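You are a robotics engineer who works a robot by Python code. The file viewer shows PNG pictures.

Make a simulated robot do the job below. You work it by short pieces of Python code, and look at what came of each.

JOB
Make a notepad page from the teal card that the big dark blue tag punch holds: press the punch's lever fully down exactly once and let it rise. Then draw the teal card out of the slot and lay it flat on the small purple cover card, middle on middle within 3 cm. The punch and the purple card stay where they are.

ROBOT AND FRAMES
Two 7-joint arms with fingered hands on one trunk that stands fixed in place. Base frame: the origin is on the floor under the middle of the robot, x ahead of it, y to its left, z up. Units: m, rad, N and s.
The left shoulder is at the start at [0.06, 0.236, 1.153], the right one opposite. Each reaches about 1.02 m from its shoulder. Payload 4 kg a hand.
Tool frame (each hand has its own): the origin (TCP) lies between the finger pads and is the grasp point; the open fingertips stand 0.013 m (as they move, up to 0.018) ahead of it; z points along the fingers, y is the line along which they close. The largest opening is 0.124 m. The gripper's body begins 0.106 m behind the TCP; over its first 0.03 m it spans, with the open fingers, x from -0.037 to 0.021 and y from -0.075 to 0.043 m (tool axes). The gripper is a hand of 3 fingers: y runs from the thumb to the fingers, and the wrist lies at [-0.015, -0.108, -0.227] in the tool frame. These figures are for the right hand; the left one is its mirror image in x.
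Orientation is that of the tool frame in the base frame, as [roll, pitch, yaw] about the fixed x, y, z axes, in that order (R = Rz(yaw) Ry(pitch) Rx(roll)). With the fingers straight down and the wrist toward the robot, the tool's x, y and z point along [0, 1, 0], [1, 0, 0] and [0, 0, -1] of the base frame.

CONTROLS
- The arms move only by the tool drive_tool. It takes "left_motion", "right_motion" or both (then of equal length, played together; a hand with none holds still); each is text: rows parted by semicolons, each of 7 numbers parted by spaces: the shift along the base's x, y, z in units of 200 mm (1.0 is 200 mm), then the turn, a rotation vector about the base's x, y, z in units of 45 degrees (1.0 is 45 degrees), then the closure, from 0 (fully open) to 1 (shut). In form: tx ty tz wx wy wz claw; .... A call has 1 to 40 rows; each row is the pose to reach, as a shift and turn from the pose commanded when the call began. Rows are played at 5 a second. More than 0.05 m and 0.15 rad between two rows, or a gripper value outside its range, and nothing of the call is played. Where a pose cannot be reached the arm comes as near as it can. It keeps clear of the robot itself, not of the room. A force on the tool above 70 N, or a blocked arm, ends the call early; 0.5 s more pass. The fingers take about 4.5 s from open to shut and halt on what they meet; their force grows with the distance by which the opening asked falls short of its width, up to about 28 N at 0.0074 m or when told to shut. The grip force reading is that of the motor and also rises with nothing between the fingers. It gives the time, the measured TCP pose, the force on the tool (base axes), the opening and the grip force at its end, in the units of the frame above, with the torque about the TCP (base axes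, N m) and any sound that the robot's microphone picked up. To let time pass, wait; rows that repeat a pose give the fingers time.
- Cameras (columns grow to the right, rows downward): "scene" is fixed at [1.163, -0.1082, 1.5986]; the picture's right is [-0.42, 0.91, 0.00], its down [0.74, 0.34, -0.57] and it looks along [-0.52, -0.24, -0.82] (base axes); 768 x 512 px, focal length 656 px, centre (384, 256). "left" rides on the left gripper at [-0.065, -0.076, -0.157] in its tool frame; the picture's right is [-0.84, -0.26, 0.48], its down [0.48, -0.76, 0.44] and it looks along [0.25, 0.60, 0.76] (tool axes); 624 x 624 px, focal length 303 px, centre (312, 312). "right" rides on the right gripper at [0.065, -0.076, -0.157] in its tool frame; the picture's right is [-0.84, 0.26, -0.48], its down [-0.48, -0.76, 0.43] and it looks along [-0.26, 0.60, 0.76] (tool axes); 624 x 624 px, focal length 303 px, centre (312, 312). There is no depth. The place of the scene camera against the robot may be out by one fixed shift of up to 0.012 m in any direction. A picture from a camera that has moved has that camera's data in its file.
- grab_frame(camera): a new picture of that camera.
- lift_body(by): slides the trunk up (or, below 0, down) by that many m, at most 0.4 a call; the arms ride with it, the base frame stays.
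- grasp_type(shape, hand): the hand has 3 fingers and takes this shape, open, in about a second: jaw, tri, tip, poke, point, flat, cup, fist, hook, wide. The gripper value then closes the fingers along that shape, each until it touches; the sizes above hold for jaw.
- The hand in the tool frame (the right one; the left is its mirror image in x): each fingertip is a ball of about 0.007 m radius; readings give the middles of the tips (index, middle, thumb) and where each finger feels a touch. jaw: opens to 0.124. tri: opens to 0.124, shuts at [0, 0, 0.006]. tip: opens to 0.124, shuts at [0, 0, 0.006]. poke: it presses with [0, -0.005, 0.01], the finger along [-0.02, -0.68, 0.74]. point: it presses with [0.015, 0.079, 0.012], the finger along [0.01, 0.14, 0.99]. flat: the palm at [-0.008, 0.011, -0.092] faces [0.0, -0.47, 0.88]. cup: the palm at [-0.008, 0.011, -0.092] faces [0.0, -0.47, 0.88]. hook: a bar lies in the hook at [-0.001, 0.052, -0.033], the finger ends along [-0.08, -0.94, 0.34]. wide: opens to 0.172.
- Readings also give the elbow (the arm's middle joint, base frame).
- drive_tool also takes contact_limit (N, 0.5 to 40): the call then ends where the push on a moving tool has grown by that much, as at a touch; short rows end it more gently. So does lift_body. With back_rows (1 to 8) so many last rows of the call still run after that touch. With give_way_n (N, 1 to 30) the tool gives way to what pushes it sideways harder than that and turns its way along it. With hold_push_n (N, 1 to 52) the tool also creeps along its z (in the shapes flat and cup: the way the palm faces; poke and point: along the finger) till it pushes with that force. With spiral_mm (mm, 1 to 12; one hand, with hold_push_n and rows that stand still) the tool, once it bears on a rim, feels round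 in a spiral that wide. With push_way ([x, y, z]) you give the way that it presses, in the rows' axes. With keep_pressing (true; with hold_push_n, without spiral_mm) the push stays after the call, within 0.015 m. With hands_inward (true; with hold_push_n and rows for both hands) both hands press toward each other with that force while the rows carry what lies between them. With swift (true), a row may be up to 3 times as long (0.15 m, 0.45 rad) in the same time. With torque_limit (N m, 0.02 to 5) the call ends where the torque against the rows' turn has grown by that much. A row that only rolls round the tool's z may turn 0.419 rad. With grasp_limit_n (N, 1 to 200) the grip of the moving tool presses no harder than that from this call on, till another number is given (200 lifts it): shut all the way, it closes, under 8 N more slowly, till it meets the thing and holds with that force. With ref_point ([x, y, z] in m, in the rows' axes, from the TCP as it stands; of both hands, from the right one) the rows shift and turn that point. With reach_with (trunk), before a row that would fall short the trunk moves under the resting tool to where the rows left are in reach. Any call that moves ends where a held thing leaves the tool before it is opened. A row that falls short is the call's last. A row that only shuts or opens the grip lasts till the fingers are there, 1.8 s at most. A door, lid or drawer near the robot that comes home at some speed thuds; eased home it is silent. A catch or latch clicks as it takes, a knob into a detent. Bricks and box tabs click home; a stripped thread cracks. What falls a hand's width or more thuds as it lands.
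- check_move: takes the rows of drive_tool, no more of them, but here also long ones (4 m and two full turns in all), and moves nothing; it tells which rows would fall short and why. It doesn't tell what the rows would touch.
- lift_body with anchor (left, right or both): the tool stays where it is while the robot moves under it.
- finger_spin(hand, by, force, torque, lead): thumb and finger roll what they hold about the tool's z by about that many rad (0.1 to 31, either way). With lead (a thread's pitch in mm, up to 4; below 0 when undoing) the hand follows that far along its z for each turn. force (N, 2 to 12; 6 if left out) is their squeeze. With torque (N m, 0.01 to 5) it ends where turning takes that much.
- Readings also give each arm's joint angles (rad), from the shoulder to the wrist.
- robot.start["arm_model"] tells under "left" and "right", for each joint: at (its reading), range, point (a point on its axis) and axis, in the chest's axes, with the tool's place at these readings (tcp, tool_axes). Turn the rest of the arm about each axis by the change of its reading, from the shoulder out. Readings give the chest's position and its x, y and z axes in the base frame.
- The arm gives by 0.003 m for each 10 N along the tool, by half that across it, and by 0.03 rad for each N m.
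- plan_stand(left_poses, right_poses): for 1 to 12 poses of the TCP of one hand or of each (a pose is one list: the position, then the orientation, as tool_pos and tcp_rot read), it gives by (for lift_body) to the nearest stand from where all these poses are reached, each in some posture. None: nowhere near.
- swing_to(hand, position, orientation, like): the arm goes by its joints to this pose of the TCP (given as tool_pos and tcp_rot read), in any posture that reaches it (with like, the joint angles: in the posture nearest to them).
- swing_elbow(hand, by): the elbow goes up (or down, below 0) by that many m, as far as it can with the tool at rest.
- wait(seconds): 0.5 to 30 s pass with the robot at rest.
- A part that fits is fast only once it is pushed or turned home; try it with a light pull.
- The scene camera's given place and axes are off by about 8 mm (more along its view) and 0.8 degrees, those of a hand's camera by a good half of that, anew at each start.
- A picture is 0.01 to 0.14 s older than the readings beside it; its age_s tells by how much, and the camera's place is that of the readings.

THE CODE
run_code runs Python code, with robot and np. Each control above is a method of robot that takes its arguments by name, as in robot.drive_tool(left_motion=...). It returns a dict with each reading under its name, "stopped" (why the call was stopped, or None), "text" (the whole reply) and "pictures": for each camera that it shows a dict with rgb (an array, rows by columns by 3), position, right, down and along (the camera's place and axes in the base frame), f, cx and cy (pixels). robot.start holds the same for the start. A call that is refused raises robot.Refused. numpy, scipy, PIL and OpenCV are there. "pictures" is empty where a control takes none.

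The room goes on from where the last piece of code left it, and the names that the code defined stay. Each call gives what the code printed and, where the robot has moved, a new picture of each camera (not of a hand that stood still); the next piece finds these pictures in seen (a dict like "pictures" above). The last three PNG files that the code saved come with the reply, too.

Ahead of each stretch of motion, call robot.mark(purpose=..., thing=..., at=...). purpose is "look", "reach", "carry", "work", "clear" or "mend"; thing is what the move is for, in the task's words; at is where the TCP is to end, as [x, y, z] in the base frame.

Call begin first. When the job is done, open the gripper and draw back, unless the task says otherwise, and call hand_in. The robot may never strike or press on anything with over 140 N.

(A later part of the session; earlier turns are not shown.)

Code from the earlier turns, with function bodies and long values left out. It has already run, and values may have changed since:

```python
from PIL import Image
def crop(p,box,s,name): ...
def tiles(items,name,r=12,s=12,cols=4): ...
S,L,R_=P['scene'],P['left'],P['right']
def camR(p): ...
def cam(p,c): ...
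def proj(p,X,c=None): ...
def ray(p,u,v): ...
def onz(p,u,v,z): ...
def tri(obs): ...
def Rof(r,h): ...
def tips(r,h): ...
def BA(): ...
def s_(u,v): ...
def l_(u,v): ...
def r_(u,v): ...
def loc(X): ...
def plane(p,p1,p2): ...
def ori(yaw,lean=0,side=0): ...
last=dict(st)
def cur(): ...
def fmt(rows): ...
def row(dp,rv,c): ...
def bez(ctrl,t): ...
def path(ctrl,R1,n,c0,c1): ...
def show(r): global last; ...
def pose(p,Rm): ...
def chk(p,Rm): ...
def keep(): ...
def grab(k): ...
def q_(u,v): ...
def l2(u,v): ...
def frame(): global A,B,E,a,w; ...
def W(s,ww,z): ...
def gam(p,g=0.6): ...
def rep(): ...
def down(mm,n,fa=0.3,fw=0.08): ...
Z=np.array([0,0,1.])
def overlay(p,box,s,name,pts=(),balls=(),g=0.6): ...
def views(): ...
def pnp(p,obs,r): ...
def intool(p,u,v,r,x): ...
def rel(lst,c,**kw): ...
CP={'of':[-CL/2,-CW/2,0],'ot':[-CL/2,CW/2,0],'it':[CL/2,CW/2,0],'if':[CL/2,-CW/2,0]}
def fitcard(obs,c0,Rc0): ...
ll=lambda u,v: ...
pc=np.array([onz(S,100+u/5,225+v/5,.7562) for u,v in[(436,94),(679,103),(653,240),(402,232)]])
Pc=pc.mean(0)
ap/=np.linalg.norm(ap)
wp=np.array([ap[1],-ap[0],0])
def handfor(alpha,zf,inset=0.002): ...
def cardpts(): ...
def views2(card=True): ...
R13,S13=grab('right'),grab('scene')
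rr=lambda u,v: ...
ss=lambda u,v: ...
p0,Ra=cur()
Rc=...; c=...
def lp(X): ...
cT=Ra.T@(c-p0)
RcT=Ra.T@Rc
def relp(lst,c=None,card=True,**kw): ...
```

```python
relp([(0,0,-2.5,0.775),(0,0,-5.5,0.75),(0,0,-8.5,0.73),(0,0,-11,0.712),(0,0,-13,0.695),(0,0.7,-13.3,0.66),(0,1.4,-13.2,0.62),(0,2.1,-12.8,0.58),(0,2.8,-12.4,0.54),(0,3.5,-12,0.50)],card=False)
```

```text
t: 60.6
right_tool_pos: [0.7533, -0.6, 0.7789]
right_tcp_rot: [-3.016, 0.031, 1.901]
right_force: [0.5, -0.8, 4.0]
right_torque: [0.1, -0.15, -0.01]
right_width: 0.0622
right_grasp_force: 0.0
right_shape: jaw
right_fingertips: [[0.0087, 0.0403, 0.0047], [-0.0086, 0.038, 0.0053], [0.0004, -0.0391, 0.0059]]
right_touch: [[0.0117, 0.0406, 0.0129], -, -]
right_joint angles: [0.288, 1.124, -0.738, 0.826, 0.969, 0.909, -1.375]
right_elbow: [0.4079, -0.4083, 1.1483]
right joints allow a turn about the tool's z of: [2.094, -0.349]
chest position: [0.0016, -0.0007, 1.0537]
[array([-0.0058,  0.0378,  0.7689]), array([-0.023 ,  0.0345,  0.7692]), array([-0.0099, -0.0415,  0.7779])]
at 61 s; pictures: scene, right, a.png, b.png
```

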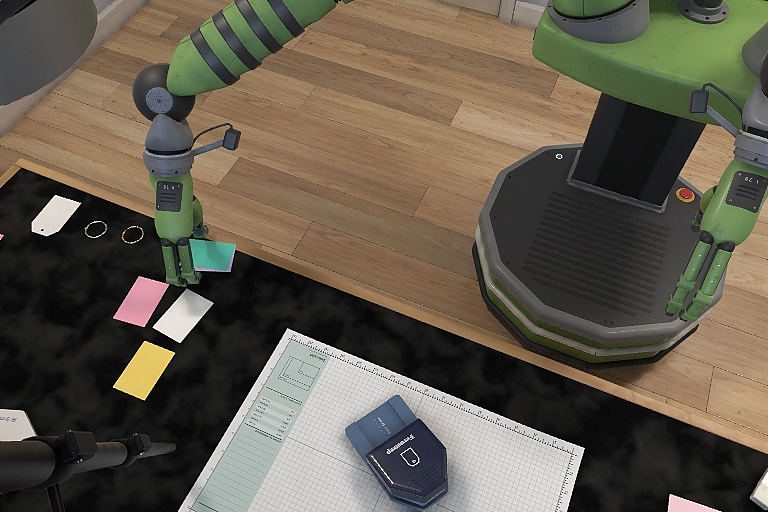

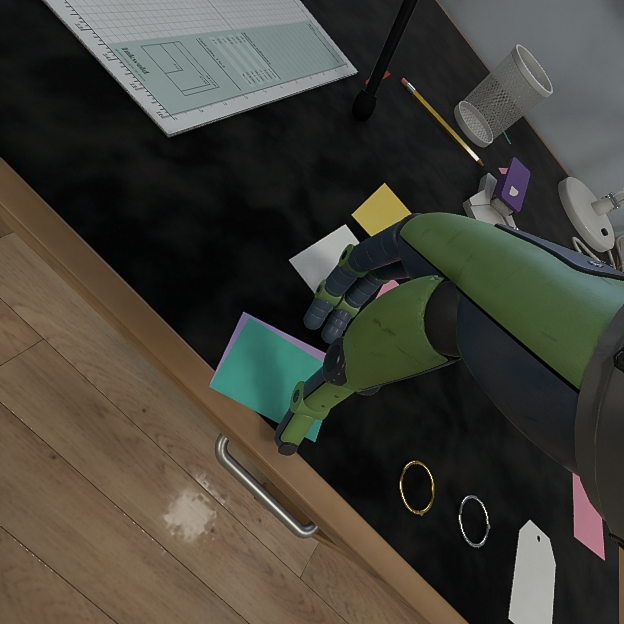

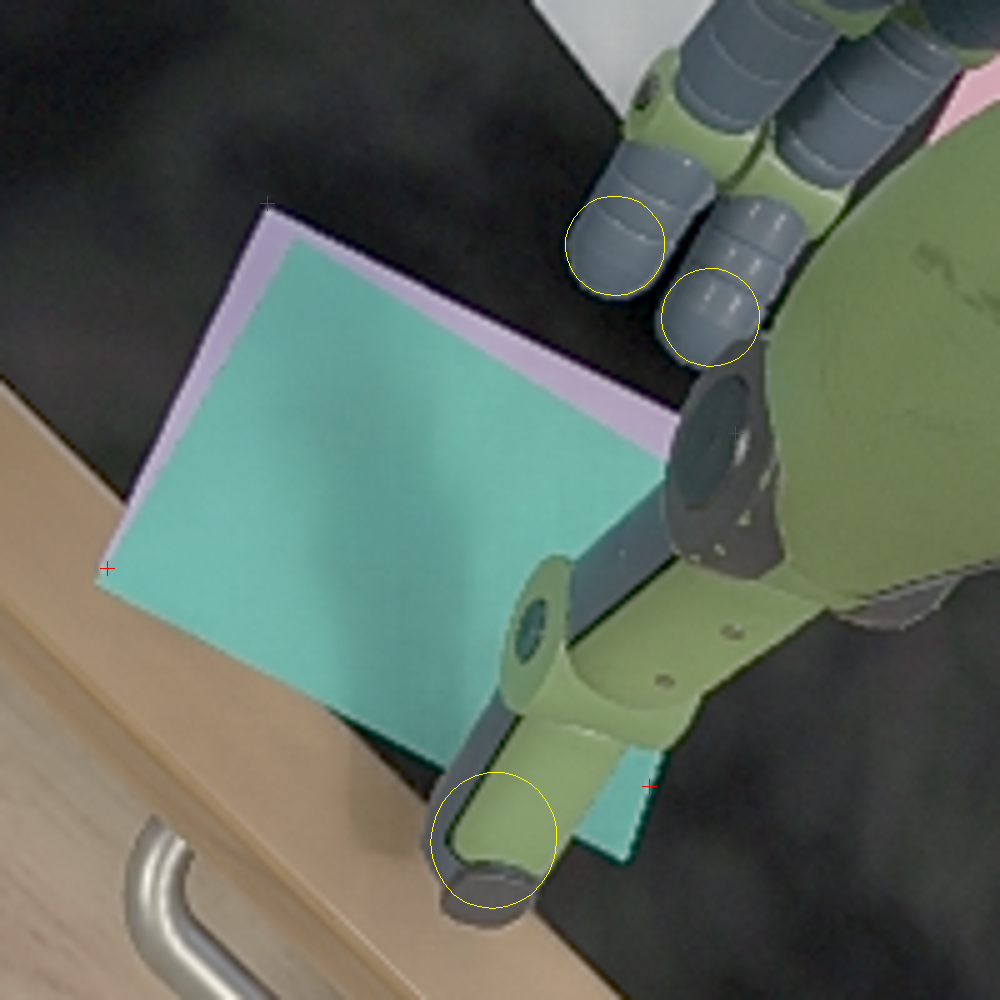

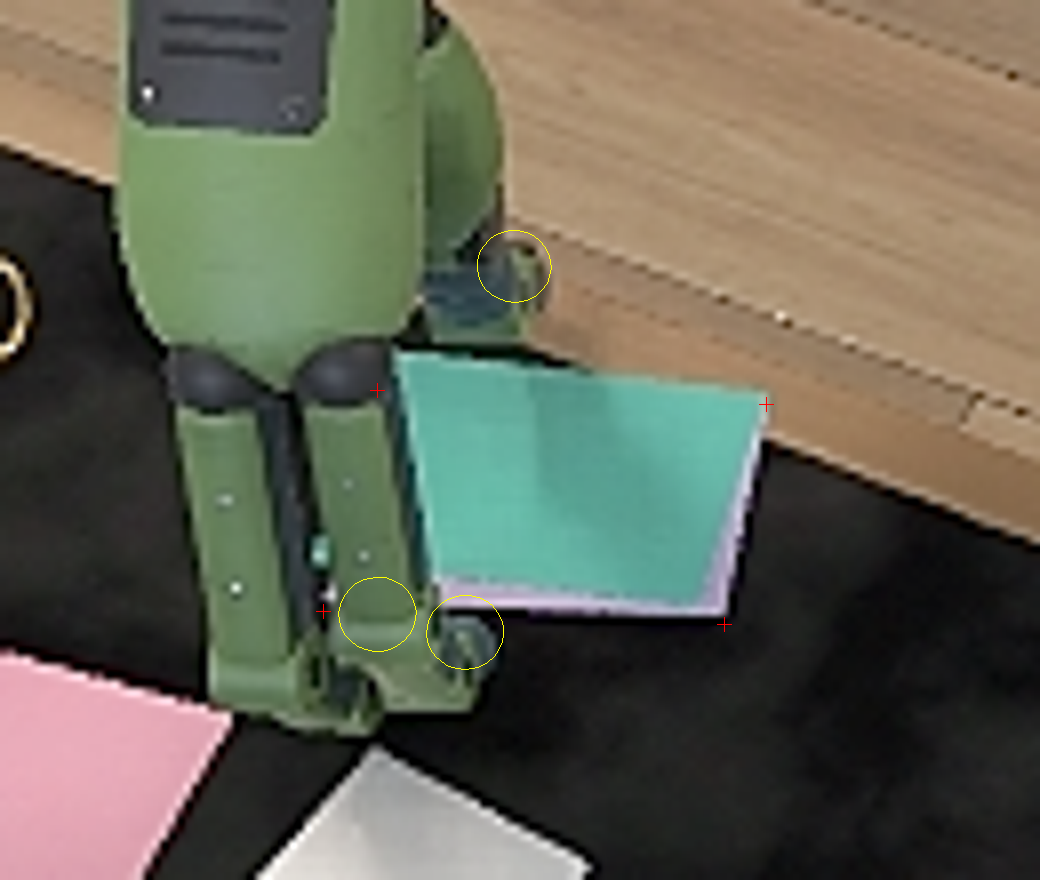

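```python
p0,Ra=cur(); end=p0+np.array([-0.13,0.04,0.16])
robot.mark(purpose='clear',thing="the teal card",at=[float(x) for x in end])
rows=[];n=13
for i in range(1,n+1):
    u=i/n;t=u*u*(3-2*u); rows.append(row(bez([p0,p0+Z*.12,end],t)-p0,[0,0,0],0.5*(1-max(0,(i-2)/(n-2)))))
show(robot.drive_tool(right_motion=fmt(rows)))
Sf=grab('scene')
overlay(Sf,(160,215,260,295),10,'a.png',list(pc),(),.9)
im=Image.new('RGB',(1120,568))
for i,p in enumerate((S,Sf)): im.paste(Image.fromarray(p['rgb']).crop((330,370,470,512)).resize((560,568),Image.BICUBIC),(560*i,0))
im.save('b.png')
crop(gam(grab('left'),.7),(390,60,570,180),5.5,'c.png')
```

```text
t: 63.9
right_tool_pos: [0.623, -0.5598, 0.938]
right_tcp_rot: [-3.011, 0.032, 1.901]
right_force: [0.1, 0.2, 0.2]
right_torque: [-0.02, -0.01, 0.0]
right_width: 0.124
right_grasp_force: 0.1
right_shape: jaw
right_fingertips: [[0.0086, 0.0695, 0.0053], [-0.0085, 0.0689, 0.0048], [0.0003, -0.0694, 0.0018]]
right_joint angles: [-0.051, 0.599, -0.885, 1.496, 0.831, 0.838, -1.499]
right_elbow: [0.3049, -0.3602, 1.3419]
right joints allow a turn about the tool's z of: [3.316, -1.571]
chest position: [0.0016, -0.0008, 1.0531]
at 64 s; pictures: scene, right, a.png, b.png, c.png
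```

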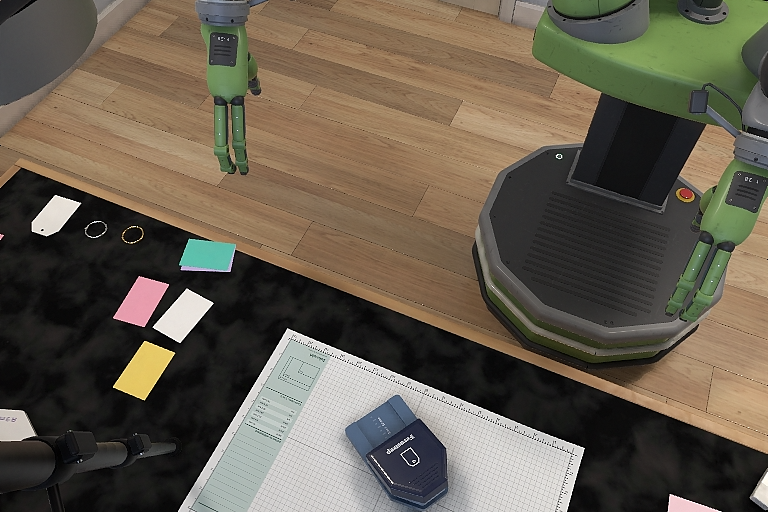

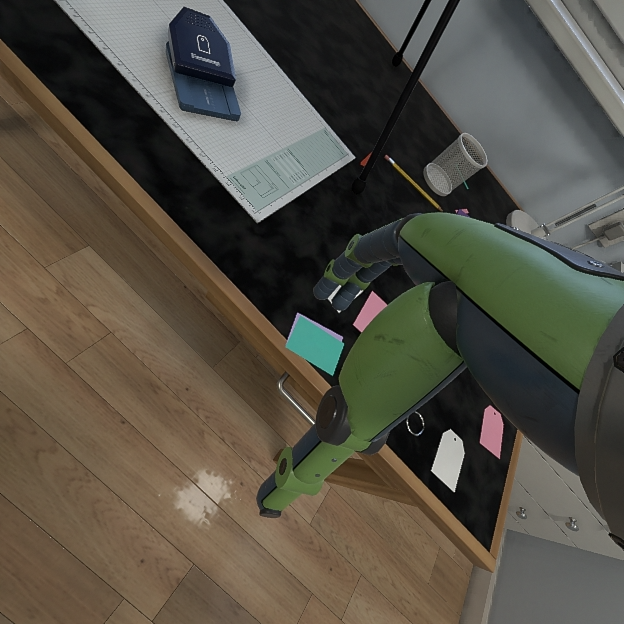

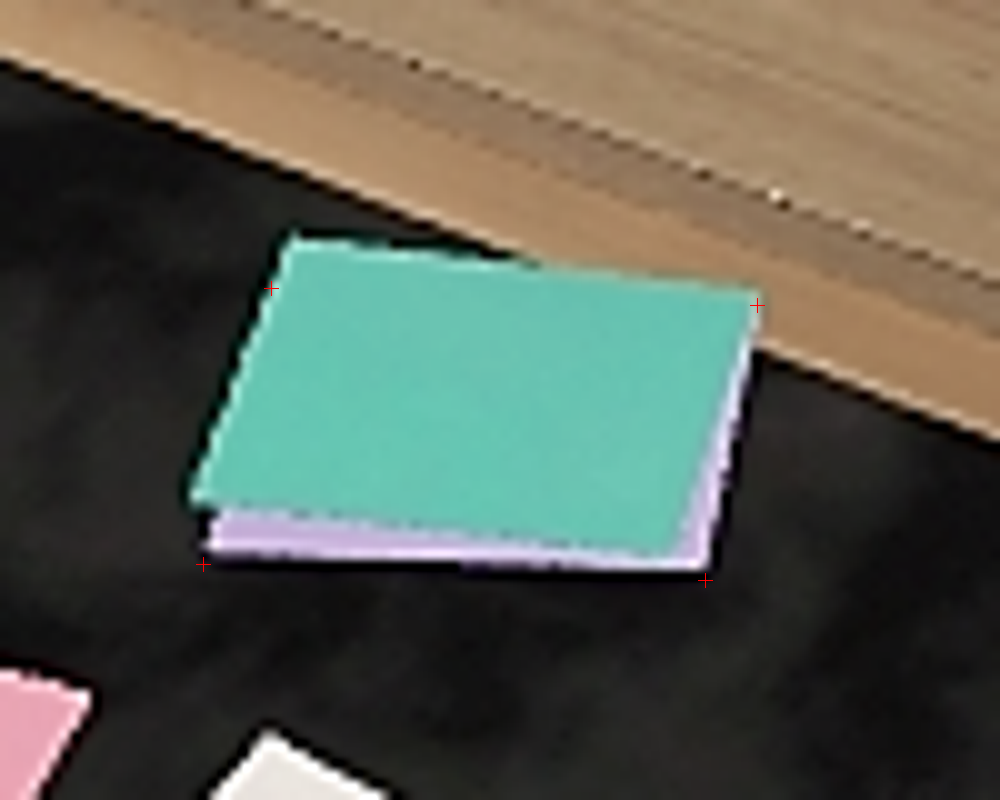

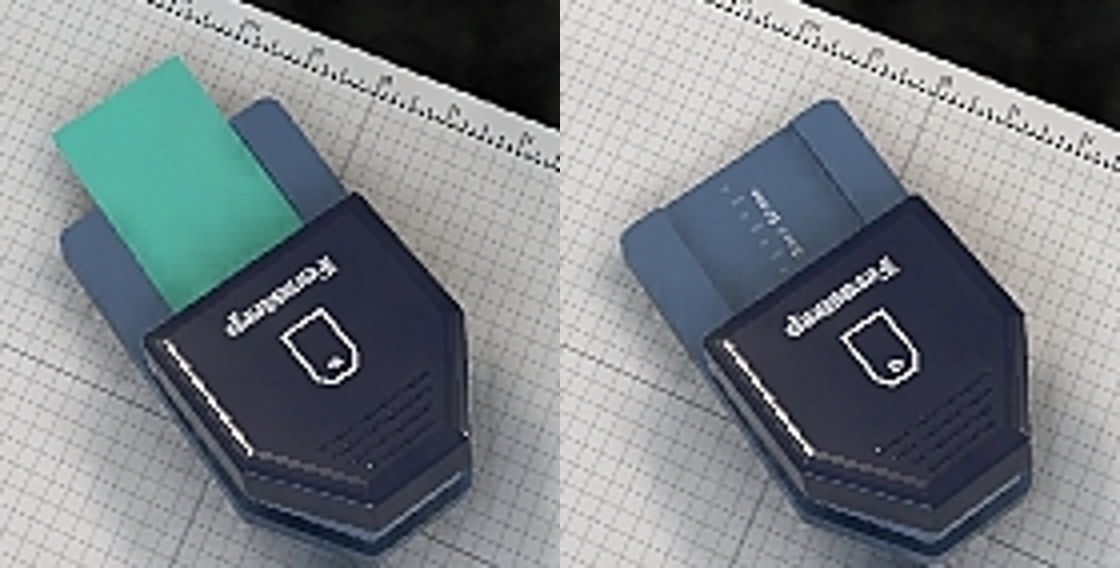

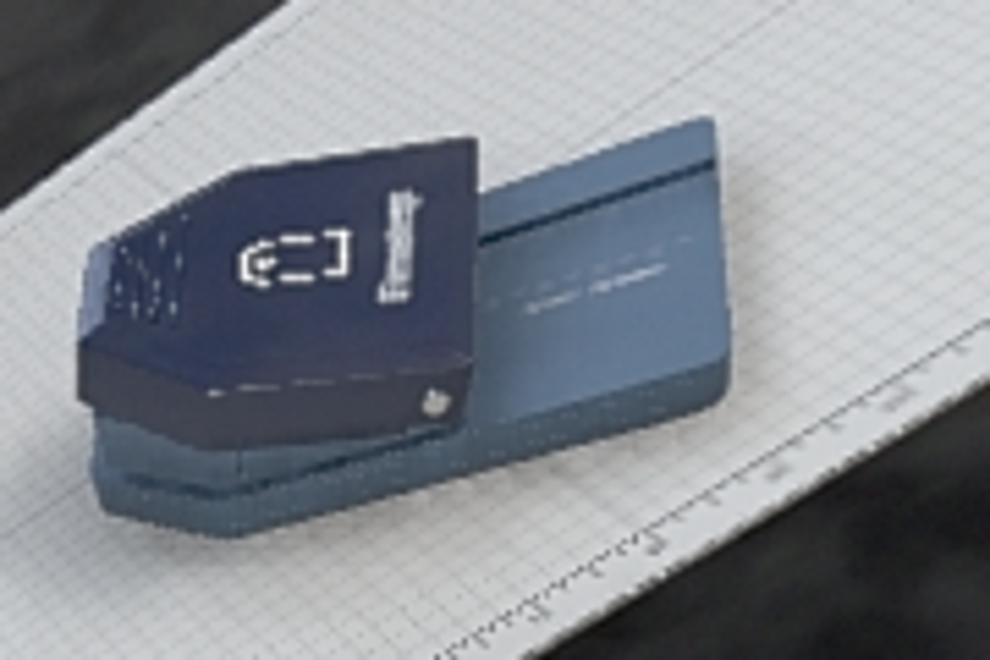

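```python
tc=np.array([onz(Sf,160+u/10,215+v/10,.7572) for u,v in[(289,232),(762,291),(671,557),(187,501)]])
pf=np.array([onz(Sf,160+u/10,215+v/10,.7562) for u,v in[(708,571),(203,551)]])
sh=(pf-pc[2:]).mean(0)
print('teal sides',np.linalg.norm(tc-np.roll(tc,1,0),axis=1),'purple shift',np.linalg.norm(sh),'middle offset',np.linalg.norm((tc.mean(0)-Pc-sh)[:2]))
```

```text
teal sides [0.0518 0.0771 0.0507 0.0765] purple shift 0.0020272182187188064 middle offset 0.005034667681523677
at 64 s; pictures: none, as the robot has not moved
```

Request:
hand_in()

```text
Handed in.
```

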